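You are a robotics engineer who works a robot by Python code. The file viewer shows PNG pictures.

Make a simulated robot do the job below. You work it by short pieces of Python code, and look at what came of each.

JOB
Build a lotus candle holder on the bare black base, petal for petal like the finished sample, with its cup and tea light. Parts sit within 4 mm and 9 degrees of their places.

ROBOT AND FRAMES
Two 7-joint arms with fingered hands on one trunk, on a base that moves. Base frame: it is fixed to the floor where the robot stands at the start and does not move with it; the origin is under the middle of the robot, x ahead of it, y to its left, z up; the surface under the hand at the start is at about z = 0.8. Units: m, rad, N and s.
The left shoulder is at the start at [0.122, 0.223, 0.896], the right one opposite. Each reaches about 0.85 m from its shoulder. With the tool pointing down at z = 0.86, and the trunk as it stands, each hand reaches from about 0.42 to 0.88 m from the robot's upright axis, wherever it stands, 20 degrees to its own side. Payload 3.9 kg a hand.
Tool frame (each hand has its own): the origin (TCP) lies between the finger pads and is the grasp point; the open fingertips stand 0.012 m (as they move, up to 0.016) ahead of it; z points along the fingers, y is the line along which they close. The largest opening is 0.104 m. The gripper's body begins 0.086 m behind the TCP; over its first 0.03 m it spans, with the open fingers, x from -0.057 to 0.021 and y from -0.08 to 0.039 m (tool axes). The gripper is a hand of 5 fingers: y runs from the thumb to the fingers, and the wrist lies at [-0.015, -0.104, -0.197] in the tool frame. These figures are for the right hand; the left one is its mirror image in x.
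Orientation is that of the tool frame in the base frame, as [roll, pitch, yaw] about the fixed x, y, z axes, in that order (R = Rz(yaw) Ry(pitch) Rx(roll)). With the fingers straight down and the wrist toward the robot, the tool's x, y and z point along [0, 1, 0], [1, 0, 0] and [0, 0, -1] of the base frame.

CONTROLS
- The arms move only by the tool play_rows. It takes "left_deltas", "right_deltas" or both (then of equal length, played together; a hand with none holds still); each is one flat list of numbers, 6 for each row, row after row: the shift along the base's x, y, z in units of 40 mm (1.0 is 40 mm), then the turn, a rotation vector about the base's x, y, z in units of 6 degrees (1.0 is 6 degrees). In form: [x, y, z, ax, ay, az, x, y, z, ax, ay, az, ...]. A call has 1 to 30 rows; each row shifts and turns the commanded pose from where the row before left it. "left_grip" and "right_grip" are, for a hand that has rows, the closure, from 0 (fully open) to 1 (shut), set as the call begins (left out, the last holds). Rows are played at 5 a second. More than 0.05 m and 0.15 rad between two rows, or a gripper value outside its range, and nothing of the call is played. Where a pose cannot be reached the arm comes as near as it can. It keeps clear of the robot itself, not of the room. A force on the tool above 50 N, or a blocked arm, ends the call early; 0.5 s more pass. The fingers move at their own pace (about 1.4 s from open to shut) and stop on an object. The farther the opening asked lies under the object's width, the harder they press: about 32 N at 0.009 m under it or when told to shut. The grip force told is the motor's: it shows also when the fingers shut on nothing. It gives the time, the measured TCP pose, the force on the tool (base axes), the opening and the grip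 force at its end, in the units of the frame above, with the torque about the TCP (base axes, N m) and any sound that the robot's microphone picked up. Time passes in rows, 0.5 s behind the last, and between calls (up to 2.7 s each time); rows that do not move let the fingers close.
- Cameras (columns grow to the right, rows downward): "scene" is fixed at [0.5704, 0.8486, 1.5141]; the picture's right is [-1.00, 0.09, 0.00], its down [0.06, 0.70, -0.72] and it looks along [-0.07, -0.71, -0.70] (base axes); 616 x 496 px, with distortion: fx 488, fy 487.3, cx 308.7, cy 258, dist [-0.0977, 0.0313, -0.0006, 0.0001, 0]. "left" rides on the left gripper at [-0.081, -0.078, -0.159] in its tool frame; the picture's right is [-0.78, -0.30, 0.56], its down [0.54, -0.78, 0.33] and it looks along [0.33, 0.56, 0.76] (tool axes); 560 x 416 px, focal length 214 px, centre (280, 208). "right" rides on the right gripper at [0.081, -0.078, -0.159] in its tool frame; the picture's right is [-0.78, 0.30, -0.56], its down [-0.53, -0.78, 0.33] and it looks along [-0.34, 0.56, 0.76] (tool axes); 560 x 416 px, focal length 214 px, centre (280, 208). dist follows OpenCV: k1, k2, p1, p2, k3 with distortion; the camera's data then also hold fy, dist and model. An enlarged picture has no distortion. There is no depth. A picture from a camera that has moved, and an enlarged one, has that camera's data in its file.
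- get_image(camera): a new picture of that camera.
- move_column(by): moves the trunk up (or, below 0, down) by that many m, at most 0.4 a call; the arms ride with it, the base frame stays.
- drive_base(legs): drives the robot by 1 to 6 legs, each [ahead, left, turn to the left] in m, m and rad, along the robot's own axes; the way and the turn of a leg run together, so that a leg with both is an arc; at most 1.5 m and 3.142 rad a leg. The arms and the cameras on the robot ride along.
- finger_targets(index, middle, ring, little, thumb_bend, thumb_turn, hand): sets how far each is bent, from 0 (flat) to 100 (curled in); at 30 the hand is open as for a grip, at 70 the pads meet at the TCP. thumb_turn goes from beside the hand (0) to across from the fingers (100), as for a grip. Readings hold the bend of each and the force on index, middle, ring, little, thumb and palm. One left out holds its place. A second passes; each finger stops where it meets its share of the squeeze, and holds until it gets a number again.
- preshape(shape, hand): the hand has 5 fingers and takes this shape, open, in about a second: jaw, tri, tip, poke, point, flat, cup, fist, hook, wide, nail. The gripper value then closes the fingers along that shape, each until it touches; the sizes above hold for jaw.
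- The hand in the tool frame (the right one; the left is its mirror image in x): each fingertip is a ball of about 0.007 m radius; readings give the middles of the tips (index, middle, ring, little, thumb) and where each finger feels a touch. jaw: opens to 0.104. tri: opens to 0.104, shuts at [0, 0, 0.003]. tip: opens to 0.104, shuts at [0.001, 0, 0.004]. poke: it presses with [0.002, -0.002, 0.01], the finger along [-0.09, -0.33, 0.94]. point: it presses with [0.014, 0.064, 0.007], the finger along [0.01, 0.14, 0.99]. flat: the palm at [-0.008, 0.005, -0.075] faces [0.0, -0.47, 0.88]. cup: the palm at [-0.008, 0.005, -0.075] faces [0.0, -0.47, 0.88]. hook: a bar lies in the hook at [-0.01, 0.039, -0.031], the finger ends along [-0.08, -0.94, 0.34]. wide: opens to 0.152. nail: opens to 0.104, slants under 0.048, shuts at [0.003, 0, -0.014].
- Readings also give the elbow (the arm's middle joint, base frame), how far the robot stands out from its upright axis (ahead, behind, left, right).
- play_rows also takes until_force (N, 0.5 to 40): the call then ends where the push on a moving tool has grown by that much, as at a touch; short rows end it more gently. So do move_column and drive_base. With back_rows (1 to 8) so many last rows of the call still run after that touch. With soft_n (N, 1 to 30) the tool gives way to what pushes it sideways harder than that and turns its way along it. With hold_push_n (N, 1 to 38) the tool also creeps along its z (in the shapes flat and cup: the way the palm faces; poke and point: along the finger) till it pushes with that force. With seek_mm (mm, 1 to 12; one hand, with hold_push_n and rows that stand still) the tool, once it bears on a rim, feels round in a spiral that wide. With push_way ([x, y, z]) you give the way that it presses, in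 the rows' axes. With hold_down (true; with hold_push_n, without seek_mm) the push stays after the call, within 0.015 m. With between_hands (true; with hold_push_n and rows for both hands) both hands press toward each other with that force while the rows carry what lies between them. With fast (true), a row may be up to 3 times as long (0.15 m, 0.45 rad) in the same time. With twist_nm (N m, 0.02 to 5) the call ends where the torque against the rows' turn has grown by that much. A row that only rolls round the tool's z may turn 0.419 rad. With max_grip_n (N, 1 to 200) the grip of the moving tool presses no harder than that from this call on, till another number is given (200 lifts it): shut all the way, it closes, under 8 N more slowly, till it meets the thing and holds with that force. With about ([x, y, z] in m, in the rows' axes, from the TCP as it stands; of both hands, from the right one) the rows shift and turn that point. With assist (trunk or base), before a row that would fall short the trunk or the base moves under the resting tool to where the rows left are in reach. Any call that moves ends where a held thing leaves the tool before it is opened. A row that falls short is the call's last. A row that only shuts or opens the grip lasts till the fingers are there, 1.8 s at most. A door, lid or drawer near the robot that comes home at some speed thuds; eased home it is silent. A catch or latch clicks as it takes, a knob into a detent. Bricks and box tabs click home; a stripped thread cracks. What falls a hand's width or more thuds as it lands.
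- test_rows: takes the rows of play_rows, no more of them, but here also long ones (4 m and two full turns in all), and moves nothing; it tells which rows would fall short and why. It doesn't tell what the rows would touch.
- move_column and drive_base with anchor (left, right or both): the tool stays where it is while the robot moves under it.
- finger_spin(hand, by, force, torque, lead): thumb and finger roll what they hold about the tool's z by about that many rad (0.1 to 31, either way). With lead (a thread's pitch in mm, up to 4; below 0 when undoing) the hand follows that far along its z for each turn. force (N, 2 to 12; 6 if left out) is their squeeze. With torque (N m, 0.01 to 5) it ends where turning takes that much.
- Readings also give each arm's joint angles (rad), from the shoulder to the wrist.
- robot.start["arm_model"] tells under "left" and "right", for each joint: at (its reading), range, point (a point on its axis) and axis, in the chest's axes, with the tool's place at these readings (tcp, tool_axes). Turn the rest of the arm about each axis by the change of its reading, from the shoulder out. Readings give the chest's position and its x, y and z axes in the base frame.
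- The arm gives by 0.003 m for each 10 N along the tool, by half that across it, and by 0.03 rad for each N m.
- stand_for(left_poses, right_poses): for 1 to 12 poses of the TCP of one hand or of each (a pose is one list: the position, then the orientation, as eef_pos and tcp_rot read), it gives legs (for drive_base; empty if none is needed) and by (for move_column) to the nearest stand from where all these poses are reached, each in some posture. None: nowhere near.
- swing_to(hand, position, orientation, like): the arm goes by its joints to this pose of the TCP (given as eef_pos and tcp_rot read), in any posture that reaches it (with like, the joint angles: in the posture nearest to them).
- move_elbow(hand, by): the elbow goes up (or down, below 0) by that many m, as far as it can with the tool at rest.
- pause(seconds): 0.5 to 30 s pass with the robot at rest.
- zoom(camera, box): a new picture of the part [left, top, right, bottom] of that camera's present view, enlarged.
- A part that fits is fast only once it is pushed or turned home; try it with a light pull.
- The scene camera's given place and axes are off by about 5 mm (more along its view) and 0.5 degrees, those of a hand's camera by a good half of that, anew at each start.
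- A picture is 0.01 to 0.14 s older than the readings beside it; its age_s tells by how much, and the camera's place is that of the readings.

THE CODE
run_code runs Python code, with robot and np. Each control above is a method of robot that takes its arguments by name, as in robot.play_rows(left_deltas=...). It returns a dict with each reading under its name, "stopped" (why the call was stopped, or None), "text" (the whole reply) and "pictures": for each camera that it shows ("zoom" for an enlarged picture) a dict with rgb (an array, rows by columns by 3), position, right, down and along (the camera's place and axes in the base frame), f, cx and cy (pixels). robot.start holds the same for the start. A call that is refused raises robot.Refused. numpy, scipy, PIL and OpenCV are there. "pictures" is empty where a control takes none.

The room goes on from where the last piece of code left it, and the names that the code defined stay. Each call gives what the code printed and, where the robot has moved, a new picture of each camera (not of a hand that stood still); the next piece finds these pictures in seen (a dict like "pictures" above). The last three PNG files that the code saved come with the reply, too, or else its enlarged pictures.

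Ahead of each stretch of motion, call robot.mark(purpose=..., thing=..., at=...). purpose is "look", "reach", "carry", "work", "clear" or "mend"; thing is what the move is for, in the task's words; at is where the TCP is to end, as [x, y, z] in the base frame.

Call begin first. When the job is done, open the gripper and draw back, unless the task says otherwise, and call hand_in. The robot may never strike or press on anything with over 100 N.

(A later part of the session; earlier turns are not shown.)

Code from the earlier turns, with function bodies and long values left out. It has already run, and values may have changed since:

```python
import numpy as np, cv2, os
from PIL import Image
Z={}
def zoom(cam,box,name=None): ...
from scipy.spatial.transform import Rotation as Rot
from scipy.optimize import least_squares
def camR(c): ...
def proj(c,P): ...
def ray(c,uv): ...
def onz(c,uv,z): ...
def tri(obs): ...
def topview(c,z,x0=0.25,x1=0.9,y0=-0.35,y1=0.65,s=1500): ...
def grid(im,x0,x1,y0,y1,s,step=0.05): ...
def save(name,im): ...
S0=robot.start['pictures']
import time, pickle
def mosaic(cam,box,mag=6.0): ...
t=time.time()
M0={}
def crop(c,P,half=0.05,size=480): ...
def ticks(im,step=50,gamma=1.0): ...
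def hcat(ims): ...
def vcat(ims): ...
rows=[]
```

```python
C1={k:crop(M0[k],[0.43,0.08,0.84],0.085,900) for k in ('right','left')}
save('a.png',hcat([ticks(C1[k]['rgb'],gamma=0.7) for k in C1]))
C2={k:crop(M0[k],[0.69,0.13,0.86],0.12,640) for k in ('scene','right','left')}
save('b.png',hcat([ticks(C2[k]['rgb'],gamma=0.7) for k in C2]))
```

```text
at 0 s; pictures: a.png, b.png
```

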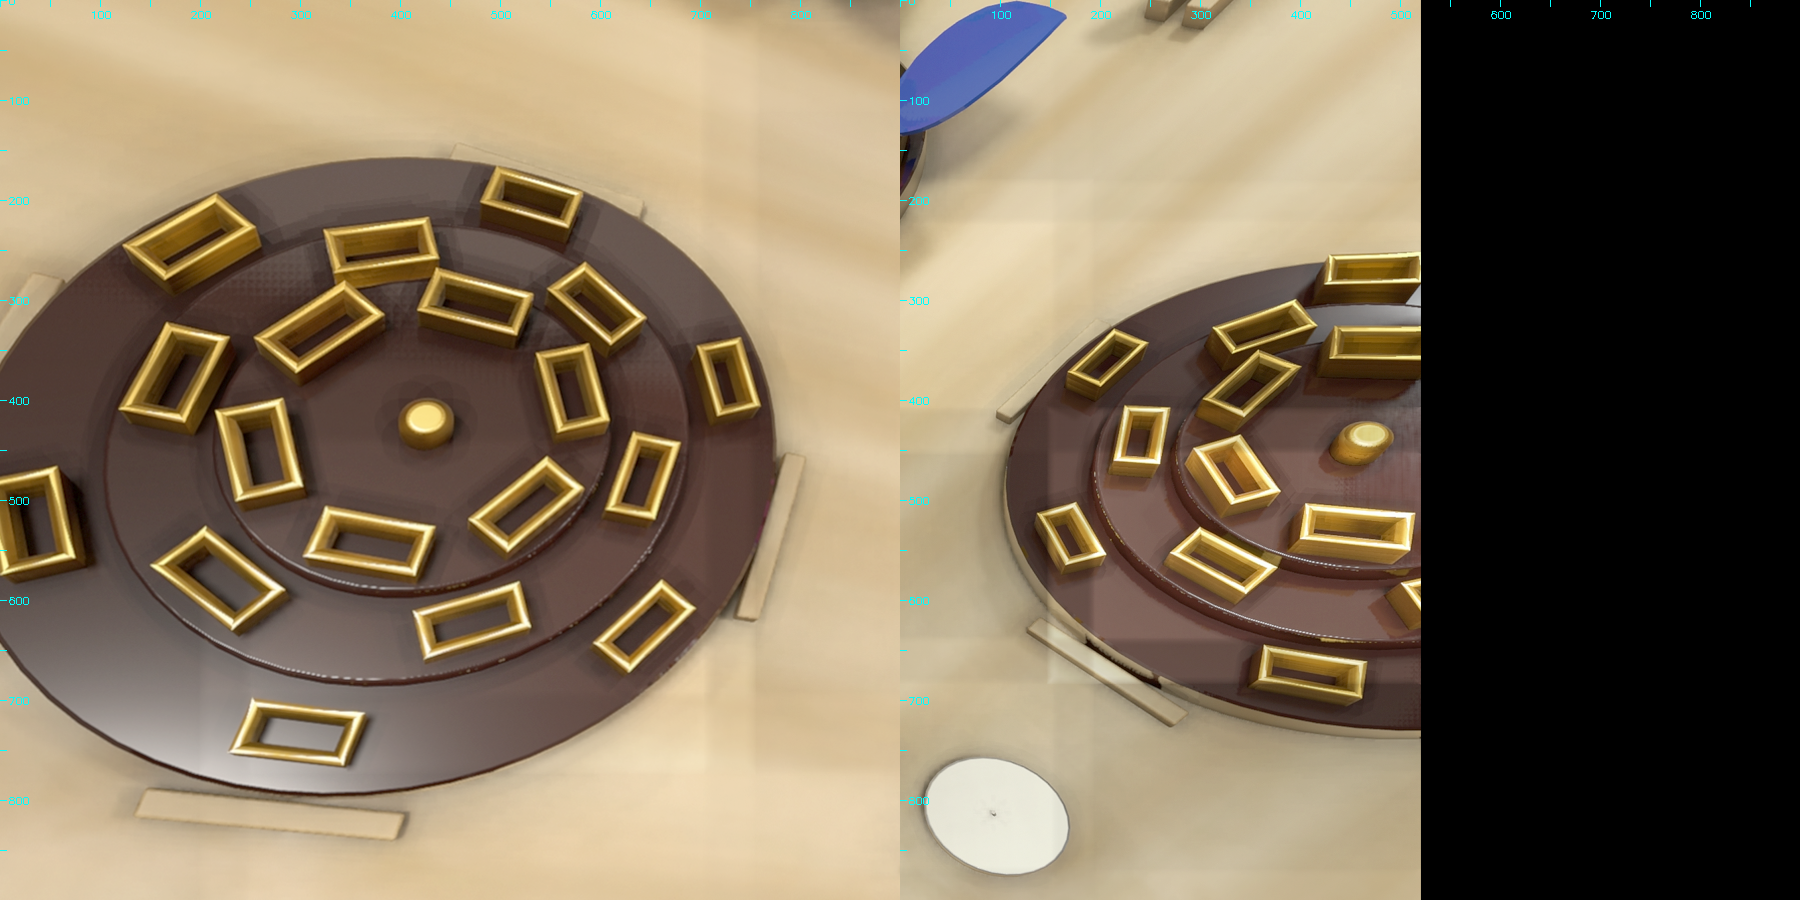

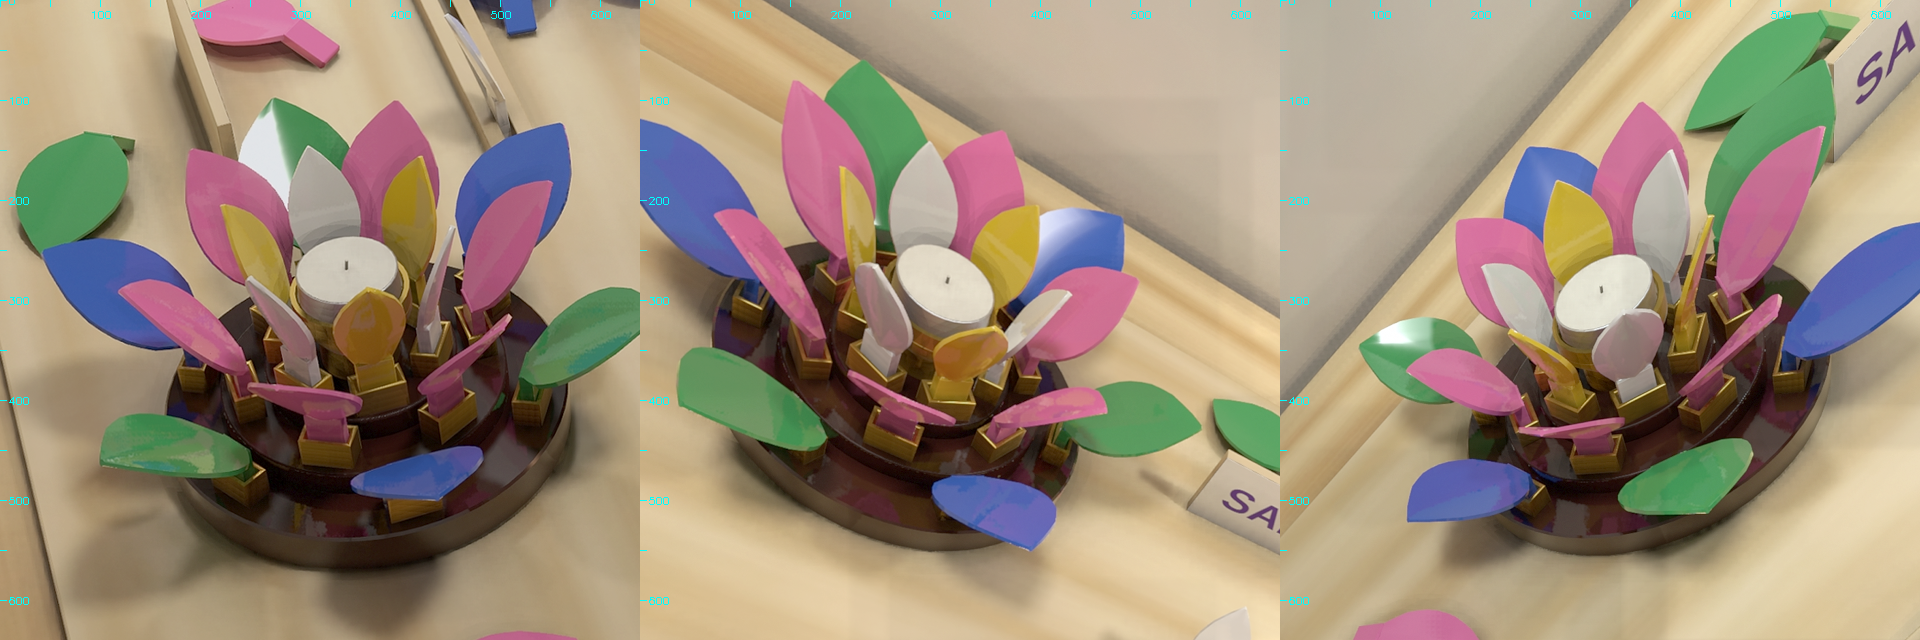

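```python
pts=[]
def add(*o): pts.append(list(o))
def cr(k,P,h=0.05,s=480): 
    c=crop(M0[k],P,h,s); c.pop('rgb'); return c
s_,r_,l_=C2['scene'],C2['right'],C2['left']
for a,b,c in [((346,261),(308,277),(321,287)),((274,98),(560,427),(546,60)),((562,124),(394,549),None),((440,499),None,(129,521)),((100,467),(223,60),(80,345)),((44,243),(482,213),(250,147)),
  ((397,100),(466,412),(543,127)),((189,150),(497,277),(361,102)),((120,290),(364,131),(181,218)),((249,385),(155,80),(128,370)),((510,316),(76,214),(240,430)),((551,182),(210,370),(497,296)),
  ((309,146),(430,292),(392,150)),((222,205),(398,205),(278,181)),((248,279),(291,142),(203,265))]:
    add(*[(cc,u) for cc,u in ((s_,a),(r_,b),(l_,c)) if u is not None])
add((C1['right'],(426,417)),(C1['left'],(467,435)))
for a,b in [((124,244),(137,514)),((217,194),(175,503)),((496,166),(167,371)),((583,193),(215,328)),((163,323)),] [:0]: pass
P=[0.555,-0.18,0.82]
for a,b in [((65,322),(197,60)),((366,256),(133,313)),((358,219),(189,338))]: add((cr('scene',P),a),(cr('right',P),b))
P=[0.52,-0.08,0.82]
for a,b in [((100,250),(276,127)),((378,285),(78,297)),((389,246),(126,345))]: add((cr('scene',P),a),(cr('right',P),b))
P=[0.63,-0.05,0.835]; add((cr('scene',P),(162,108)),(cr('right',P),(304,88)))
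P=[0.52,0.29,0.835]
for a,b in [((122,143),(97,102)),((112,215),(306,121)),((205,192),(383,188))]: add((cr('scene',P),a),(cr('left',P),b))
for k in ('s_left','l_left'): Z[k]['name']={'s':'scene','l':'left'}[k[0]]
add((Z['s_left'],(201,66)),(Z['l_left'],(410,197)))
add((Z['s_left'],(315,292)),(Z['l_left'],(277,285)))
add((Z['s_left'],(391,381)),(Z['l_left'],(228,332)))
CAL={k:np.zeros(6) for k in ('scene','left','right')}
def corr(c,cal=None):
    cal=CAL[c['name']] if cal is None else cal
    R=camR(c); o=dict(c); o['position']=c['position']+R.T@cal[:3]
    R2=Rot.from_rotvec(cal[3:]).as_matrix().T@R
    o['right'],o['down'],o['along']=R2; return o
X0=np.array([tri(o)[0] for o in pts])
names=['scene','left','right']
sig={'scene':np.r_[.004,.004,.007,[np.radians(.4)]*3],'left':np.r_[.0022,.0022,.004,[np.radians(.25)]*3],'right':np.r_[.0022,.0022,.004,[np.radians(.25)]*3]}
def res(x):
    cal={k:x[6*i:6*i+6] for i,k in enumerate(names)}; X=x[18:].reshape(-1,3); r=[]
    for o,p in zip(pts,X):
        for c,uv in o:
            cc=corr(c,cal[c['name']]); d=(p-cc['position'])@cc['along']
            r+=list((proj(cc,p)[0]-uv)*d/c['f']/0.0005)
    for k in names: r+=list(cal[k]/sig[k])
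    return np.array(r)
sol=least_squares(res,np.r_[np.zeros(18),X0.ravel()],loss='soft_l1',x_scale=1e-3)
for i,k in enumerate(names): CAL[k]=sol.x[6*i:6*i+6]; print(k,CAL[k][:3]*1000,np.degrees(CAL[k][3:]))
for o in pts: print(tri([(corr(c),u) for c,u in o]))
```

```text
scene [-1.2861 -0.366  15.3113] [0.239  0.3594 0.5666]
left [ 0.6729 -0.0188 -0.5522] [-0.0963 -0.196  -0.226 ]
right [-0.5829 -0.8035 -3.9488] [-0.0068 -0.0793  0.0187]
(array([0.667 , 0.136 , 0.8998]), array([0.3, 0.1, 0.3]))
(array([0.6992, 0.0242, 0.8914]), array([0.3, 0.5, 0.3]))
(array([0.5868, 0.0512, 0.8905]), array([0.5, 0.5]))
(array([0.6343, 0.2484, 0.8894]), array([0.2, 0.2]))
(array([0.7496, 0.2203, 0.8891]), array([0.6, 0.1, 0.5]))
(array([0.7789, 0.108 , 0.8938]), array([1.1, 0.2, 1.3]))
(array([0.6483, 0.0589, 0.9129]), array([0.2, 0.4, 0.6]))
(array([0.7249, 0.0818, 0.9134]), array([0.1, 0.1, 0.1]))
(array([0.7437, 0.1572, 0.9128]), array([0.3, 0.3, 0.6]))
(array([0.6925, 0.2129, 0.9101]), array([4.7, 2.9, 2.3]))
(array([0.6091, 0.1932, 0.9178]), array([2.2, 4.2, 5.2]))
(array([0.5865, 0.1229, 0.9229]), array([4.9, 6.9, 7.7]))
(array([0.6789, 0.0954, 0.9225]), array([0.3, 0.3, 0.1]))
(array([0.7088, 0.1258, 0.9219]), array([0.1, 0.2, 0.2]))
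(array([0.6975, 0.1666, 0.9216]), array([0.3, 0.3, 0.3]))
(array([0.4273, 0.0875, 0.8664]), array([0., 0.]))
(array([ 0.583 , -0.1524,  0.8248]), array([0.2, 0.2]))
(array([ 0.5205, -0.1522,  0.8362]), array([0.2, 0.2]))
(array([ 0.5214, -0.1652,  0.8368]), array([0.1, 0.1]))
(array([ 0.5416, -0.0718,  0.8297]), array([0.2, 0.2]))
(array([ 0.4864, -0.0492,  0.8331]), array([0., 0.]))
(array([ 0.4828, -0.0622,  0.8329]), array([0.1, 0.1]))
(array([ 0.6321, -0.0345,  0.885 ]), array([0.2, 0.2]))
(array([0.5407, 0.2961, 0.8835]), array([0.2, 0.2]))
(array([0.5414, 0.2657, 0.8256]), array([0.1, 0.1]))
(array([0.5204, 0.2595, 0.8225]), array([1., 1.]))
(array([0.3783, 0.2175, 0.8316]), array([0.4, 0.4]))
(array([0.3507, 0.3578, 0.8147]), array([1.5, 1.5]))
(array([0.3303, 0.4186, 0.8256]), array([0., 0.]))
at 0 s; pictures: none, as the robot has not moved
```

```python
src=r'''
import numpy as np, cv2
from scipy.spatial.transform import Rotation as Rot
from scipy.spatial import ConvexHull
def T4(R=np.eye(3),p=(0,0,0)):
    T=np.eye(4); T[:3,:3]=R; T[:3,3]=p; return T
def Tv(v): return T4(Rot.from_rotvec(v[3:6]).as_matrix(),v[:3])
def vT(T): return np.r_[T[:3,3],Rot.from_matrix(T[:3,:3]).as_rotvec()]
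def ap(T,P): return np.asarray(P,float)@T[:3,:3].T+T[:3,3]
inv=np.linalg.inv
def Rz(a): return Rot.from_euler('z',a).as_matrix()
def Ry(a): return Rot.from_euler('y',a).as_matrix()
def Rx(a): return Rot.from_euler('x',a).as_matrix()
rad=np.radians; deg=np.degrees
ST=np.array([0,.125,.25,.375,.5,.625,.75,.875,1.])
# shape: ws,ts,Ls,angle,Lb,curve,tb, halfwidths(9)
def petal_parts(sh):
    ws,ts,Ls,a,Lb,k,tb=sh[:7]; w=sh[7:16]
    stem=np.array([[x*ts/2,y*ws/2,z*Ls] for z in (0,1) for x in (-1,1) for y in (-1,1)])
    d=np.array([np.sin(a),0,np.cos(a)]); n=np.array([np.cos(a),0,-np.sin(a)])
    c=np.array([0,0,Ls])+ST[:,None]*Lb*d-(4*k*ST*(1-ST))[:,None]*n
    bl=np.vstack([c+sy*w[:,None]*np.array([0,1,0])+sn*tb/2*n for sy in (-1,1) for sn in (-1,1)])
    return [stem,bl]
def boxv(sx,sy,z0,z1): return np.array([[x*sx/2,y*sy/2,z] for z in (z0,z1) for x in (-1,1) for y in (-1,1)])
def cylv(r0,z0,r1,z1,n=36):
    a=np.arange(n)*2*np.pi/n
    return np.vstack([np.c_[r*np.cos(a),r*np.sin(a),np.full(n,z)] for r,z in ((r0,z0),(r1,z1))])
def classify(px,col):
    px=np.clip(px,0,255).astype(np.float32)
    sh=px.shape[:-1]; hsv=cv2.cvtColor(px.reshape(-1,1,3)/255,cv2.COLOR_RGB2HSV).reshape(*sh,3)
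    h,s,v=hsv[...,0],hsv[...,1],hsv[...,2]
    if col=='pink': return (h>305)&(h<352)&(s>.3)&(v>.25)
    if col=='blue': return (h>205)&(h<265)&(s>.3)&(v>.15)
    if col=='green': return (h>105)&(h<175)&(s>.3)&(v>.12)
    if col=='yellow': return (h>30)&(h<58)&(s>.70)&(v>.3)
    if col=='white': return (s<.2)&(v>.42)
    if col=='gold': return (h>28)&(h<62)&(s>.35)&(v>.25)
    if col=='hand': return ((s<.3)&(v<.36))|((h>60)&(h<100)&(s>.3))
    if col=='dark': return v<.33
def sil_samples(c,parts,proj,step):
    "samples on the outline of a union of convex parts; returns i,j,t,uv,normal"
    off=np.cumsum([0]+[len(p) for p in parts]); V=np.vstack(parts)
    if ((V-c['position'])@c['along']).min()<0.02: return None
    uv=proj(c,V); hulls=[]
    for k in range(len(parts)):
        h=ConvexHull(uv[off[k]:off[k+1]],qhull_options='QJ'); hulls.append((h.vertices+off[k],h.equations))
    I=[];J=[];Tt=[];N=[];K=[]
    for k,(hv,eq) in enumerate(hulls):
        for a,b in zip(hv,np.roll(hv,-1)):
            e=uv[b]-uv[a]; L=np.linalg.norm(e)
            if L<step*.35: continue
            m=max(1,int(round(L/step))); t=(np.arange(m)+.5)/m
            I+=[a]*m;J+=[b]*m;Tt+=list(t);N+=[np.array([e[1],-e[0]])/L]*m;K+=[k]*m
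    if not I: return None
    I,J,Tt,N,K=map(np.array,(I,J,Tt,N,K))
    q=uv[I]*(1-Tt[:,None])+uv[J]*Tt[:,None]; keep=np.ones(len(I),bool)
    for k,(hv,eq) in enumerate(hulls):
        keep&=~((K!=k)&((q@eq[:,:2].T+eq[:,2]).max(1)<step*.3))
    return I[keep],J[keep],Tt[keep],q[keep],N[keep]
def profiles(c,q,N,R):
    s=np.arange(-R,R+1); P=(q[:,None,:]+s[None,:,None]*N[:,None,:]).astype(np.float32)
    h,w=c['rgb'].shape[:2]
    ok=(P[...,0].min(1)>2)&(P[...,1].min(1)>2)&(P[...,0].max(1)<w-3)&(P[...,1].max(1)<h-3)
    pr=cv2.remap(c['rgb'],P[...,0],P[...,1],cv2.INTER_LINEAR).astype(np.float32)
    ok&=(pr.sum(2).min(1)>0)
    return pr,ok
def find_edges(c,q,N,R,col,avoid=('hand',),ming=6):
    R=int(R)+4; pr,ok=profiles(c,q,N,R)
    g=np.zeros(pr.shape[:2]); g[:,1:-1]=np.linalg.norm(pr[:,2:]-pr[:,:-2],axis=2)
    out=np.full(len(q),np.nan); s=np.arange(-R,R+1)
    if col is not None:
        m=classify(pr,col); av=np.zeros_like(m)
        for a in avoid: av|=classify(pr,a)
    for i in np.where(ok)[0]:
        if col is not None:
            mm=m[i]; cand=[k for k in range(3,2*R-3) if mm[k] and mm[k-2] and not mm[k+1] and not mm[k+3]]
            if not cand: continue
            k=min(cand,key=lambda k:abs(k-R))
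            if av[i,min(k+3,2*R)] and av[i,min(k+4,2*R)]: continue
            lo,hi=max(k-2,2),min(k+4,2*R-1)
            k=lo+np.argmax(g[i,lo:hi])
        else:
            k=3+np.argmax((g[i]*np.exp(-.5*(s/(R*.6))**2))[3:-3])
        if g[i,k]<ming: continue
        a,b,d=g[i,k-1:k+2]; den=a-2*b+d
        out[i]=k-R+(np.clip(.5*(a-d)/den,-.7,.7) if den<-1e-6 else 0)
    return out
def draw_parts(im,c,parts,proj,col=(255,255,255)):
    for p in parts:
        if ((p-c['position'])@c['along']).min()<0.02: continue
        uv=proj(c,p); h=cv2.convexHull((uv*16).astype(np.int32))
        cv2.polylines(im,[h],True,col,1,cv2.LINE_AA,4)
    return im
'''
open('lib1.py','w').write(src); exec(src)
wprof=np.array([.34,.74,.94,1,.97,.86,.66,.38,.04])
SH={'outer':np.r_[.013,.004,.024,rad(52),.066,.002,.002,wprof*.021],
    'mid':np.r_[.013,.004,.026,rad(30),.060,.002,.002,wprof*.018],
    'inner':np.r_[.013,.004,.024,rad(13),.048,.002,.002,wprof*.014]}
TYPE={'green':'outer','blue':'outer','pink':'mid','yellow':'inner','white':'inner'}
Z0=0.813
def lying(col,tip,end):
    sh=SH[TYPE[col]]; tipl=petal_parts(sh)[1][8::9].mean(0)
    b=np.arctan2(tipl[0],tipl[2]); u=np.array(tip)-end; yaw=np.arctan2(u[1],u[0])
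    R=Rz(yaw)@Ry(np.pi/2-b); mid=(np.array(tip)+end)/2
    return T4(R,np.r_[mid,Z0+.002]-R@tipl/2)
CS={k:corr(M0[k]) for k in M0}
k_=2235/1964
def sp(u,v,z=Z0+.002): return onz(CS['scene'],(u*k_,v*k_),z)[0][:2]
OBJ={}
for n,col,tip,end in [('P1','pink',(686,982),(511,1107)),('P2','pink',(695,1060),(770,1238)),('P3','pink',(538,1355),(338,1245)),('P4','pink',(1562,1306),(1338,1404)),
   ('P5','pink',(774,384),(948,417)),('P6','pink',(272,358),(437,385)),('G1','green',(804,1285),(755,1508)),('G2','green',(1450,1171),(1428,990)),('G3','green',(140,590),(215,472)),
   ('B1','blue',(416,1578),(620,1735)),('B2','blue',(674,292),(835,280)),('B3','blue',(600,266),(629,360))]:
    OBJ[n]=dict(col=col,T=lying(col,sp(*tip),sp(*end)))
PSI=rad(14.3)
for n,col,tip in [('Y1','yellow',(842,938)),('Y2','yellow',(1150,847)),('Y3','yellow',(1690,1103)),('W1','white',(1035,1328)),('W2','white',(553,343)),('W3','white',(688,103))]:
    t=sp(*tip,z=0.884); R=Rz(PSI); tipl=petal_parts(SH['inner'])[1][8::9].mean(0)
    OBJ[n]=dict(col=col,T=T4(R,np.r_[t,0.884]-R@tipl))
for n,o in OBJ.items(): print(n,o['T'][:3,3],deg(np.arctan2(o['T'][1,2],o['T'][0,2])))
def oparts(o): return [ap(o['T'],p) for p in petal_parts(SH[TYPE[o['col']]])]
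def overlay(c,objs,col=(255,255,255)):
    im=c['rgb'].copy()
    for o in objs: draw_parts(im,c,oparts(o),proj,col)
    return im
im=overlay(CS['scene'],OBJ.values()); save('a.png',cv2.resize(im,None,fx=.5,fy=.5,interpolation=cv2.INTER_AREA))
```

```text
P1 [0.6559 0.3018 0.815 ] -141.35980033789497
P2 [0.5699 0.3638 0.815 ] -74.3757815632937
P3 [0.7094 0.3475 0.815 ] 143.41899927425465
P4 [0.4051 0.4388 0.815 ] -161.02291813307073
P5 [ 0.4654 -0.0579  0.815 ] -23.432493381254815
P6 [ 0.6882 -0.1053  0.815 ] -20.837633278055876
G1 [0.5817 0.4569 0.815 ] -104.7906692313148
G2 [0.3369 0.2795 0.815 ] 81.27934616232345
G3 [ 0.7818 -0.0562  0.815 ] 72.62707505424942
B1 [0.6196 0.5199 0.815 ] -42.410155128363336
B2 [ 0.5035 -0.1682  0.815 ] 1.2443033958301715
B3 [ 0.6041 -0.1125  0.815 ] -81.13797108589912
Y1 [0.5304 0.2948 0.8132] 0.0
Y2 [0.4263 0.2661 0.8132] 0.0
Y3 [0.283  0.3869 0.8132] 0.0
W1 [0.4888 0.4434 0.8132] 0.0
W2 [ 0.6213 -0.0377  0.8132] 0.0
W3 [ 0.5591 -0.2192  0.8132] 0.0
at 0 s; pictures: a.png
```

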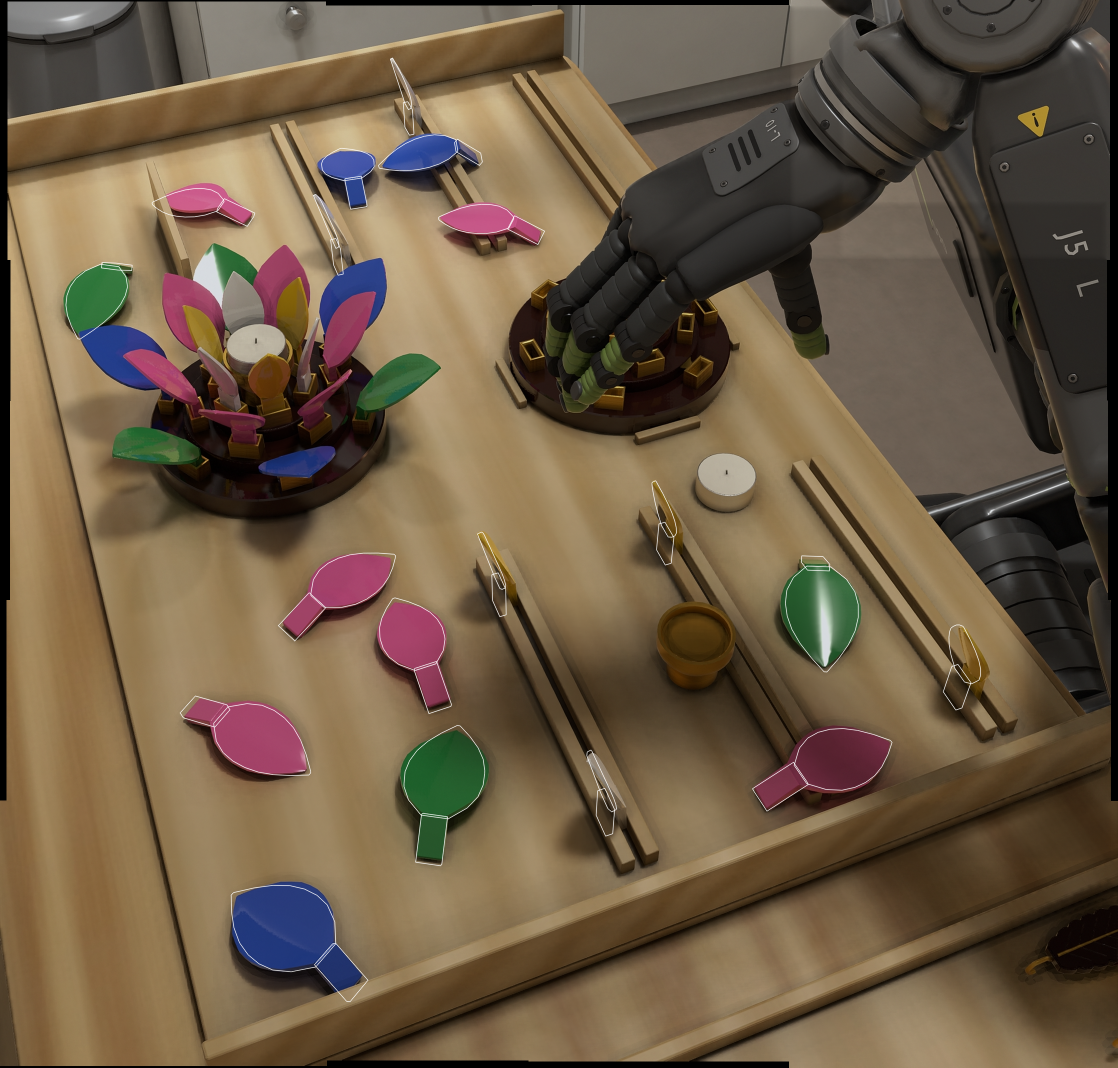

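```python
src2=r'''
PAR={}; PRI={}; ITEMS={}; PICS=[]
def setpar(n,v,sig,mu=None):
    PAR[n]=np.array(v,float); PRI[n]=(np.array(v if mu is None else mu,float),np.ones(len(PAR[n]))*sig)
def pcorr(c,P=None):
    P=PAR if P is None else P
    cal=P['cam_'+c['name']]
    if c.get('pid') in P: cal=cal+P[c['pid']]
    return corr(c,cal)
def measure(it,c,Rmm,step_mm=3.0):
    cc=pcorr(c); parts=it['fn'](PAR); V=np.vstack(parts)
    d=(V.mean(0)-cc['position'])@cc['along']
    if d<0.03: return None
    pxmm=cc['f']/d/1000
    s=sil_samples(cc,parts,proj,step_mm*pxmm*it.get('stepk',1))
    if s is None: return None
    I,J,t,q,N=s
    if 'sel' in it:
        k=it['sel'](I,J); I,J,t,q,N=I[k],J[k],t[k],q[k],N[k]
    if len(I)==0: return None
    keep=np.ones(len(I),bool); dist=np.linalg.norm(V.mean(0)-cc['position'])
    for on in it.get('occ',[]):
        for p in ITEMS[on]['fn'](PAR):
            if ITEMS[on] is it or np.linalg.norm(p.mean(0)-cc['position'])>dist+.003: continue
            if ((p-cc['position'])@cc['along']).min()<.02: continue
            eq=ConvexHull(proj(cc,p),qhull_options='QJ').equations
            keep&=(q@eq[:,:2].T+eq[:,2]).max(1)>1.0*pxmm
    e=find_edges(cc,q,N,max(2,Rmm*pxmm),it['col'],it.get('avoid',('hand',)))
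    keep&=np.isfinite(e)
    if keep.sum()<3: return None
    return dict(it=it,c=c,I=I[keep],J=J[keep],t=t[keep],q=(q+e[:,None]*N)[keep],N=N[keep],pxmm=pxmm,n0=len(I))
def mres(m,P):
    V=np.vstack(m['it']['fn'](P)); X=V[m['I']]*(1-m['t'][:,None])+V[m['J']]*m['t'][:,None]
    return ((proj(pcorr(m['c'],P),X)-m['q'])*m['N']).sum(1)/m['pxmm']
EXTRA=[]
def solve(ms,free,iters=3,scale=0.4,sig=0.4,extra=None):
    extra=EXTRA if extra is None else extra
    off={};n=0
    for k in free: off[k]=n; n+=len(PAR[k])
    for _ in range(iters):
        H=np.zeros((n,n)); g=np.zeros(n); allr=[]
        blocks=[(lambda P,m=m:mres(m,P),m['it']['deps']+['cam_'+m['c']['name'],m['c'].get('pid')],True) for m in ms]+[(f,d,False) for f,d in extra]
        for f,deps,rob in blocks:
            deps=[d for d in deps if d in off]
            if not deps: continue
            r=f(PAR)
            w=1/(1+(r/scale)**2)/sig**2 if rob else np.ones(len(r))
            if rob: allr.append(r)
            Js=[];idx=[]
            for d in deps:
                for j in range(len(PAR[d])):
                    P=dict(PAR); v=PAR[d].copy(); v[j]+=1e-6; P[d]=v
                    Js.append((f(P)-r)/1e-6); idx.append(off[d]+j)
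            Jm=np.array(Js); H[np.ix_(idx,idx)]+=(Jm*w)@Jm.T; g[idx]+=(Jm*w)@r
        for k in free:
            mu,sg=PRI[k]; i=np.arange(off[k],off[k]+len(mu)); H[i,i]+=1/sg**2; g[i]+=(PAR[k]-mu)/sg**2
        dx=-np.linalg.solve(H,g)
        for k in free: PAR[k]=PAR[k]+dx[off[k]:off[k]+len(PAR[k])]
    C=np.linalg.inv(H); sd={k:np.sqrt(np.diag(C))[off[k]:off[k]+len(PAR[k])] for k in free}
    r=np.concatenate(allr) if allr else np.zeros(1)
    return np.median(np.abs(r)),len(r),sd
def add_petal(n,col,T,sig=(.01,.01,.01,.3,.3,.3)):
    setpar(n,np.zeros(6),np.array(sig)); ty='sh_'+TYPE[col]
    it=dict(name=n,col=col,T0=T.copy(),deps=[n,ty])
    it['T']=lambda P,it=it:it['T0']@Tv(P[n])
    it['fn']=lambda P,it=it:[ap(it['T'](P),p) for p in petal_parts(P[ty])]
    ITEMS[n]=it; return it
def show(c,names,ms=None,P=None,half=.05,size=480,gamma=.8):
    cc=pcorr(c)
    if P is None: P=np.vstack([np.vstack(ITEMS[n]['fn'](PAR)) for n in names]).mean(0)
    k=crop(cc,P,half,size); im=(255*(k['rgb']/255.)**gamma).astype(np.uint8)
    for n in names: draw_parts(im,k,ITEMS[n]['fn'](PAR),proj,(0,255,255))
    for m in ms or []:
        if m['c'] is c and m['it']['name'] in names:
            for q in (m['q']-[cc['cx'],cc['cy']])*k['f']/cc['f']+[k['cx'],k['cy']]: cv2.circle(im,(int(q[0]*16),int(q[1]*16)),20,(255,0,0),-1,cv2.LINE_AA,4)
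    return im
'''
open('lib2.py','w').write(src2); exec(src2)
for k in CAL: setpar('cam_'+k,CAL[k],sig[k],np.zeros(6))
for k in SH: setpar('sh_'+k,SH[k],np.r_[.002,.001,.004,.15,.006,.002,.0005,[.003]*9])
for n,o in OBJ.items():
    T=o['T'].copy()
    if n[0]=='Y' or n=='W1': T=T@T4(Ry(rad(7)),(-.006,0,0))
    add_petal(n,o['col'],T)
LOOSE=list(OBJ)
PICS=[M0[k] for k in names]
for Rmm,free in [(4,LOOSE),(3,LOOSE),(3,LOOSE+['sh_outer','sh_mid','sh_inner']),(2,LOOSE+['sh_outer','sh_mid','sh_inner']),(1.5,LOOSE+['sh_outer','sh_mid','sh_inner','cam_scene','cam_left','cam_right'])]:
    ms=[m for m in (measure(ITEMS[n],c,Rmm) for n in LOOSE for c in PICS) if m]
    r=solve(ms,free,2,scale=Rmm/3); print(r[:2])
for k in SH: print(k,PAR['sh_'+k]*1000,deg(PAR['sh_'+k][3]))
for k in CAL: print(k,PAR['cam_'+k][:3]*1000,deg(PAR['cam_'+k][3:]))
for n in LOOSE: print(n,[(m['c']['name'],len(m['I']),m['n0'],round(np.median(abs(mres(m,PAR))),2)) for m in ms if m['it']['name']==n],np.vstack(ITEMS[n]['fn'](PAR))[:,2].min().round(4))
```

```text
(np.float64(0.8936874769801323), 1467)
(np.float64(0.7760857559057084), 1596)
(np.float64(0.3642449881744229), 1637)
(np.float64(0.2531061590112805), 1697)
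(np.float64(0.13929606528050786), 1674)
outer [ 13.7704   4.0557  22.0416 969.7354  62.5704   2.9249   1.9651   7.9328  16.5558  21.2118  23.168   23.2121  21.0176  16.6687   9.3362   0.3115] 55.561746515795036
mid [ 13.3569   3.2702  21.8471 640.4858  58.3647   2.1254   1.7234   7.6738  14.0464  17.6582  19.4588  19.4446  17.7056  14.1252   8.0439   0.7561] 36.697132450443384
inner [ 14.3332   3.3216  19.6434 317.6127  47.4669   1.5695   1.0511   8.5971  10.3967  12.3016  13.0071  12.7327  11.3608   9.1966   5.3097   0.6495] 18.19786976049993
scene [-1.7577  2.1542 11.124 ] [0.2469 0.3208 0.4823]
left [-0.9642 -0.3464  1.2822] [-0.1374  0.0478 -0.0218]
right [ 1.0388  2.2237 -2.0609] [ 0.2865 -0.1583 -0.0754]
P1 [('scene', 59, 60, np.float64(0.07)), ('left', 56, 56, np.float64(0.09)), ('right', 58, 58, np.float64(0.07))] 0.813
P2 [('scene', 59, 59, np.float64(0.15)), ('left', 58, 61, np.float64(0.12)), ('right', 62, 88, np.float64(0.11))] 0.8129
P3 [('scene', 55, 55, np.float64(0.14)), ('left', 52, 56, np.float64(0.13)), ('right', 82, 82, np.float64(0.21))] 0.8127
P4 [('scene', 58, 58, np.float64(0.21)), ('left', 54, 69, np.float64(0.09))] 0.8143
P5 [('scene', 58, 59, np.float64(0.24)), ('right', 4, 62, np.float64(0.74))] 0.8091
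P6 [('scene', 55, 55, np.float64(0.23)), ('left', 20, 63, np.float64(0.28)), ('right', 49, 51, np.float64(0.2))] 0.8144
G1 [('scene', 50, 64, np.float64(0.15)), ('left', 49, 60, np.float64(0.16))] 0.8116
G2 [('scene', 46, 57, np.float64(0.1)), ('left', 66, 73, np.float64(0.09))] 0.8124
G3 [('scene', 39, 56, np.float64(0.12)), ('left', 37, 81, np.float64(0.11)), ('right', 42, 63, np.float64(0.12))] 0.8131
B1 [('scene', 48, 65, np.float64(0.09)), ('left', 14, 62, np.float64(0.13))] 0.8116
B2 [('scene', 43, 67, np.float64(0.12)), ('right', 32, 60, np.float64(0.15))] 0.815
B3 [('scene', 41, 50, np.float64(0.1)), ('right', 43, 60, np.float64(0.12))] 0.8137
Y1 [('scene', 21, 27, np.float64(0.4)), ('left', 32, 41, np.float64(0.2)), ('right', 34, 57, np.float64(0.12))] 0.8153
Y2 [('scene', 20, 30, np.float64(0.11)), ('left', 29, 31, np.float64(0.18))] 0.8161
Y3 [('scene', 14, 36, np.float64(0.55)), ('left', 8, 24, np.float64(0.27))] 0.814
W1 [('scene', 9, 26, np.float64(0.06)), ('left', 11, 38, np.float64(0.16))] 0.815
W2 [('scene', 13, 35, np.float64(0.22)), ('left', 33, 55, np.float64(0.07)), ('right', 34, 44, np.float64(0.16))] 0.8166
W3 [('scene', 27, 40, np.float64(0.21))] 0.8169
at 0 s; pictures: none, as the robot has not moved
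```

```python
cr_=corr(C1['right'],PAR['cam_right']); cl_=corr(C1['left'],PAR['cam_left'])
print('peg',tri([(cr_,(426,417)),(cl_,(467,435))]))
for nm,a,b in [('outer +y-x',(32,520),(415,672)),('outer +y+x',(190,237),(170,536)),('outer +x',(532,198),(107*0+207,358)),('mid +y',(175,375),(323,563)),('mid',(382,242),(240,436)),('mid2',(595,303),(365,328)),('in',(320,327),(336,469)),('in2',(476,301),(349,383)),('in3',(260,452),(457,526))]:
    p,r=tri([(cr_,a),(cl_,b)]); print(nm,p,r)
```

```text
peg (array([0.4282, 0.0856, 0.8601]), array([0.1, 0.1]))
outer +y-x [0.3813 0.1309 0.8418] [0.4 0.4]
outer +y+x [0.4443 0.1491 0.8404] [0.1 0.1]
outer +x [0.491  0.1029 0.8414] [0.2 0.2]
mid +y [0.4156 0.1289 0.8504] [0.1 0.1]
mid [0.4599 0.1181 0.8512] [0.3 0.3]
mid2 [0.471  0.0746 0.8526] [0.1 0.1]
in [0.435  0.1128 0.8616] [0.2 0.2]
in2 [0.4555 0.0932 0.8615] [0.2 0.2]
in3 [0.4078 0.1049 0.8611] [0.3 0.3]
at 0 s; pictures: none, as the robot has not moved
```

```python
RING=['outer','mid','inner']
setpar('base',[0.4282,0.0856,0.8125,rad(15.5)],[.01,.01,.01,.1])
setpar('samp',[0.669,0.135,0.8125,rad(-14.5)],[.01,.01,.01,.1])
# radii, socket top heights above the tray, socket outer size (radial, tangential), socket height
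setpar('geo',[.0655,.045,.028,.029,.039,.049,.011,.021,.012,.080,.016],[.003]*11)
setpar('seat',[.017,.027,.037],.003)
def baseT(b): return T4(Rz(b[3]),b[:3])
def sockT(P,ring,k,b='base'):
    i=RING.index(ring); a=rad(60*k+(30 if ring=='mid' else 0))
    return baseT(P[b])@T4(Rz(a))@T4(p=(P['geo'][i],0,P['geo'][3+i]))
def seatT(P,ring,k,b='base'):
    i=RING.index(ring)
    return sockT(P,ring,k,b)@T4(p=(0,0,P['seat'][i]-P['geo'][3+i]))
SOCK=[]
for ring in RING:
    for k in range(6):
        n='s_%s%d'%(ring,k); SOCK.append(n)
        ITEMS[n]=dict(name=n,col='gold',avoid=('gold',),deps=['base','geo'],stepk=.7,
            fn=lambda P,ring=ring,k=k:[ap(sockT(P,ring,k),boxv(P['geo'][6],P['geo'][7],-P['geo'][8],0))],sel=lambda I,J:(I>=4)|(J>=4))
for n in SOCK: ITEMS[n]['occ']=SOCK
for b in ('base','samp'):
    ITEMS['d_'+b]=dict(name='d_'+b,col='dark',avoid=(),deps=[b,'geo'],stepk=1.5,fn=lambda P,b=b:[ap(baseT(P[b]),cylv(P['geo'][9],0,P['geo'][9],P['geo'][10],72))],sel=lambda I,J:(I>=72)&(J>=72))
ITEMS['d_base']['occ']=SOCK
SAMP=[]
for ring in RING:
    for k in range(6):
        col={'outer':['blue','green'],'mid':['pink','pink'],'inner':['yellow','white']}[ring][k%2]
        n='x_%s%d'%(ring,k); SAMP.append(n); setpar(n,np.zeros(6),np.r_[[.0003]*3,[.015]*3])
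        it=dict(name=n,col=col,deps=[n,'samp','geo','seat','sh_'+ring],sel=lambda I,J:(I>=8)&(J>=8))
        it['T']=lambda P,ring=ring,k=k,n=n:seatT(P,ring,k,'samp')@Tv(P[n])
        it['fn']=lambda P,it=it,ring=ring:[ap(it['T'](P),p) for p in petal_parts(P['sh_'+ring])]
        ITEMS[n]=it
for n in SAMP: ITEMS[n]['occ']=SAMP
ITEMS['P5']['T0']=OBJ['P5']['T']@T4(Ry(rad(-6)),(0,0,0)); PAR['P5']=np.zeros(6)
ITEMS['P5']['T0'][:3,3]+=[-0.002,0.004,0]
save('a.png',hcat([show(M0[k],SAMP+['d_samp'],half=.12,size=600) for k in names]))
save('b.png',hcat([show(M0[k],SOCK+['d_base'],half=.085,size=600) for k in names]))
```

```text
at 0 s; pictures: a.png, b.png
```

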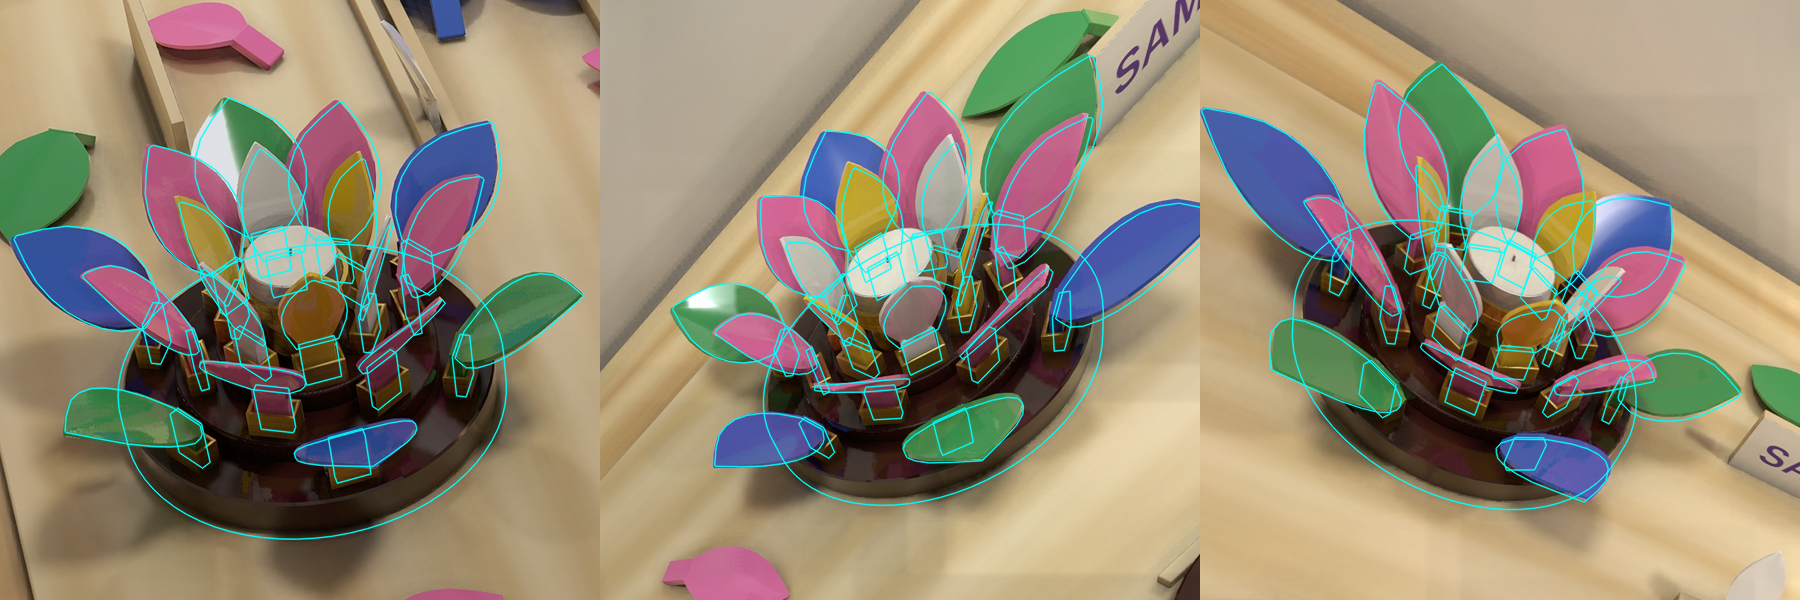

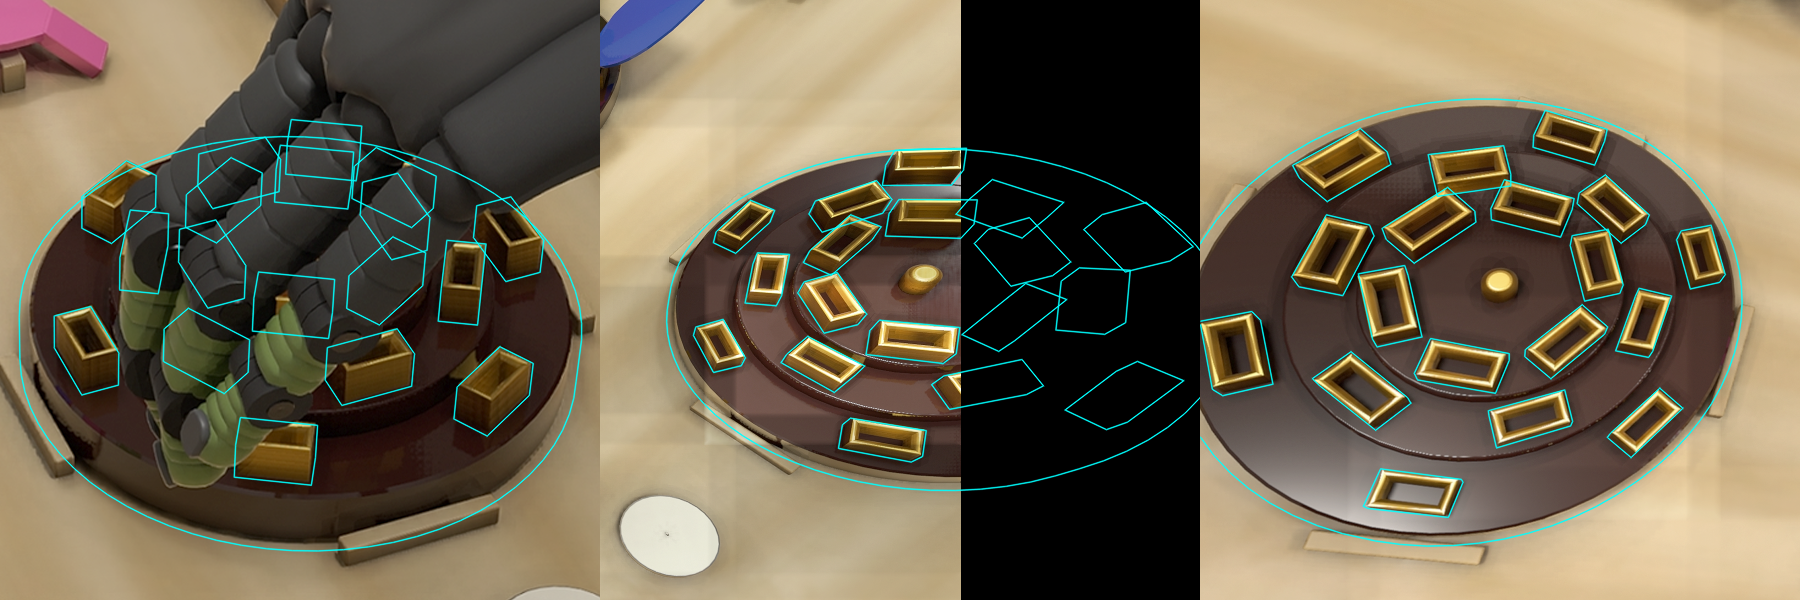

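```python
PAR['geo'][9]=.0765
ALL=LOOSE+SAMP+SOCK+['d_base','d_samp']
# petals that lie on the tray or stand in rails touch it: ties the tray height to the fit
setpar('tray',[.8125],.01)
def touch(P,n): 
    return np.array([(ITEMS[n]['fn'](P)[0][:,2].min()-P['tray'][0])/.0002])
def touchtip(P,n): 
    return np.array([(ITEMS[n]['fn'](P)[1][:,2].min()-P['tray'][0])/.0003])
EXTRA=[(lambda P,n=n:touch(P,n),ITEMS[n]['deps']+['tray']) for n in LOOSE]
EXTRA+=[(lambda P,n=n:touchtip(P,n),ITEMS[n]['deps']+['tray']) for n in ['P1','P2','P3','P6','G1','G2','G3','B1','B3']]
EXTRA+=[(lambda P:np.array([P['base'][2]-P['tray'][0],P['samp'][2]-P['tray'][0]])/.00005,['base','samp','tray'])]
GL=['sh_outer','sh_mid','sh_inner','cam_scene','cam_left','cam_right','base','samp','geo','seat','tray']
t=time.time()
for Rmm,free in [(3,LOOSE+['base','samp','geo','seat','tray']),(2,LOOSE+GL),(1.5,LOOSE+GL),(1.2,LOOSE+GL+SAMP),(1.0,LOOSE+GL+SAMP)]:
    ms=[m for m in (measure(ITEMS[n],c,Rmm) for n in ALL for c in PICS) if m]
    r=solve(ms,free,2,scale=Rmm/3); print(r[:2],time.time()-t)
for k in SH: print(k,PAR['sh_'+k]*1000,deg(PAR['sh_'+k][3]))
for k in CAL: print(k,PAR['cam_'+k][:3]*1000,deg(PAR['cam_'+k][3:]),r[2]['cam_'+k][:3]*1000)
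for k in ('base','samp','geo','seat','tray'): print(k,PAR[k],r[2][k])
for n in LOOSE: print(n,[(m['c']['name'],len(m['I']),m['n0'],float(round(np.median(abs(mres(m,PAR))),2))) for m in ms if m['it']['name']==n])
save('a.png',hcat([show(M0['right'],['P5'],ms,size=400),show(M0['scene'],['P5'],ms,size=400),show(M0['scene'],['Y3'],ms,size=400),show(M0['left'],['Y1'],ms,size=400)]))
```

```text
(np.float64(0.2525589393981321), 4064) 2.4138433933258057
(np.float64(0.14925555158073792), 4113) 6.811042547225952
(np.float64(0.11765762816207076), 4096) 10.963060140609741
(np.float64(0.08991204947585286), 4070) 15.116114377975464
(np.float64(0.07825835948911569), 3998) 19.104250192642212
outer [  13.8078    4.5739   22.7324 1001.9664   61.9948    2.7135    2.0593    7.9789   17.0166   21.3089   23.2845   23.1681   20.8912   16.5804    9.4147
    0.7172] 57.40844335512785
mid [ 13.7087   4.7479  22.7239 653.8382  57.2925   2.2362   2.0458   8.7625  14.7893  17.9964  19.5143  19.3381  17.372   13.7519   7.8559   0.6971] 37.46216994555982
inner [ 14.6919   3.9068  26.7868 342.8708  43.7653   1.069    1.652    9.1554  11.3585  12.8861  13.24    12.7683  11.1883   8.7053   4.8966   0.475 ] 19.645048208460018
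scene [-2.55   -0.6953  9.5326] [0.0545 0.3581 0.4713] [2.0206 1.4804 3.6249]
left [-0.4327 -0.3266  0.5083] [-0.0997 -0.2106  0.0886] [1.4084 1.272  1.6679]
right [ 0.9232  2.3775 -1.9809] [ 0.3718 -0.2548  0.0502] [1.5017 1.3625 1.7007]
base [0.4282 0.0865 0.8131 0.2691] [0.0014 0.0013 0.0017 0.0025]
samp [ 0.6703  0.1362  0.8131 -0.2426] [0.0016 0.0014 0.0017 0.003 ]
geo [0.0654 0.045  0.0282 0.0292 0.0391 0.0491 0.0106 0.0196 0.012  0.0771 0.0164] [0.0003 0.0002 0.0001 0.0002 0.0003 0.0003 0.0001 0.0001 0.003  0.0003 0.0002]
seat [0.0185 0.0286 0.0381] [0.0002 0.0002 0.0003]
tray [0.8131] [0.0017]
P1 [('scene', 50, 59, 0.06), ('left', 53, 56, 0.06), ('right', 60, 60, 0.07)]
P2 [('scene', 59, 60, 0.06), ('left', 59, 63, 0.06), ('right', 63, 88, 0.08)]
P3 [('scene', 51, 57, 0.08), ('left', 57, 57, 0.08), ('right', 82, 82, 0.05)]
P4 [('scene', 51, 58, 0.05), ('left', 55, 69, 0.06)]
P5 [('scene', 50, 56, 0.06), ('right', 62, 62, 0.07)]
P6 [('scene', 37, 56, 0.05), ('left', 24, 63, 0.55), ('right', 50, 52, 0.12)]
G1 [('scene', 51, 65, 0.09), ('left', 52, 62, 0.19)]
G2 [('scene', 43, 56, 0.08), ('left', 66, 72, 0.08)]
G3 [('scene', 36, 55, 0.07), ('left', 42, 81, 0.07), ('right', 41, 60, 0.06)]
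B1 [('scene', 49, 66, 0.07), ('left', 15, 61, 0.06)]
B2 [('scene', 45, 65, 0.05), ('right', 52, 62, 0.1)]
B3 [('scene', 43, 55, 0.09), ('right', 44, 63, 0.06)]
Y1 [('scene', 13, 35, 0.24), ('left', 32, 39, 0.11), ('right', 39, 58, 0.06)]
Y2 [('scene', 22, 33, 0.13), ('left', 30, 32, 0.14)]
Y3 [('scene', 14, 34, 0.05), ('left', 17, 28, 0.11)]
W1 [('scene', 8, 27, 0.04), ('left', 13, 41, 0.05)]
W2 [('scene', 17, 41, 0.16), ('left', 32, 55, 0.04), ('right', 30, 45, 0.21)]
W3 [('scene', 28, 44, 0.2)]
at 0 s; pictures: a.png
```

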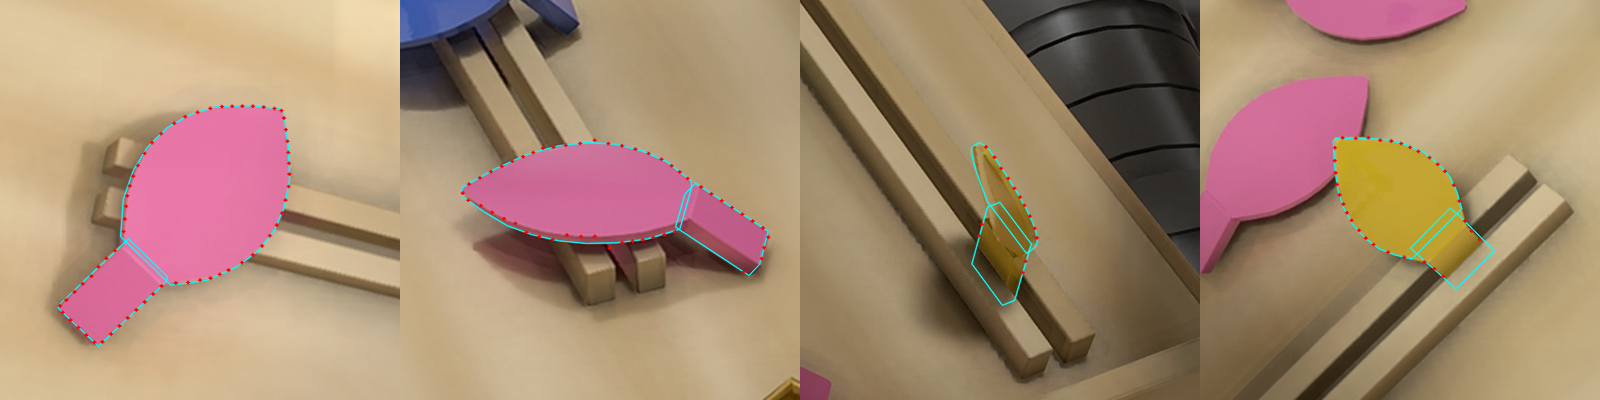

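```python
CS={k:pcorr(M0[k]) for k in M0}
Z0=PAR['tray'][0]
def sp3(u,v,z): return onz(CS['scene'],(u*k_,v*k_),z)[0]
Rt=Rz(rad(15.4)); c0=np.r_[PAR['base'][:2],0]
def tr(p): return ((np.asarray(p)-c0)@Rt).round(4)
for nm,u,v in [('railL3 far outer',837,985),('railL3 near outer',1091,1521),('railL3 near inner2',1157,1497),('railL2',1123,893),('railL1',1392,816),('railL1 near',1728,1288),('railR3 far',474,221),('railR2 far',694,177),('railR2 near',838,432),('railR1 far',902,131)]:
    print(nm,tr(sp3(u,v,Z0+.010)))
for nm,u,v in [('wallR bottom',990,103),('wallR bottom2',14,300),('sign bottom far',275,365)]: print(nm,tr(sp3(u,v,Z0)))
for nm,u,v in [('wallR top',990,20),('wallL top',357,1832),('wallL top',1950,1235)]: print(nm,[tr(sp3(u,v,Z0+h)) for h in (.035,.045)])
C3={k:crop(CS[k],[0.425,0.35,0.83],0.04,450) for k in ('scene','left')}
C4={k:crop(CS[k],[0.77,-0.06,0.83],0.09,450) for k in ('scene','right')}
save('a.png',hcat([ticks(c['rgb'],gamma=.7) for c in list(C3.values())+list(C4.values())]))
C5={k:crop(CS[k],[0.67,0.136,0.875],0.04,500) for k in names}
save('b.png',hcat([ticks(c['rgb'],gamma=.7) for c in C5.values()]))
```

```text
railL3 far outer [0.1592 0.1459 0.8231]
railL3 near outer [0.1594 0.3613 0.8231]
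railL3 near inner2 [0.1384 0.3613 0.8231]
railL2 [0.0497 0.1431 0.8231]
railL1 [-0.058   0.1446  0.8231]
railL1 near [-0.057   0.3614  0.8231]
railR3 far [ 0.1591 -0.3603  0.8231]
railR2 far [ 0.0499 -0.3586  0.8231]
railR2 near [ 0.0533 -0.1442  0.8231]
railR1 far [-0.0594 -0.3607  0.8231]
wallR bottom [-0.1169 -0.3847  0.8131]
wallR bottom2 [ 0.372  -0.3897  0.8131]
sign bottom far [ 0.2688 -0.295   0.8131]
wallR top [array([-0.1246, -0.4049,  0.8481]), array([-0.1176, -0.3883,  0.8581])]
wallL top [array([0.3751, 0.3838, 0.8481]), array([0.3745, 0.3885, 0.8581])]
wallL top [array([-0.1162,  0.382 ,  0.8481]), array([-0.1093,  0.3867,  0.8581])]
at 0 s; pictures: a.png, b.png
```

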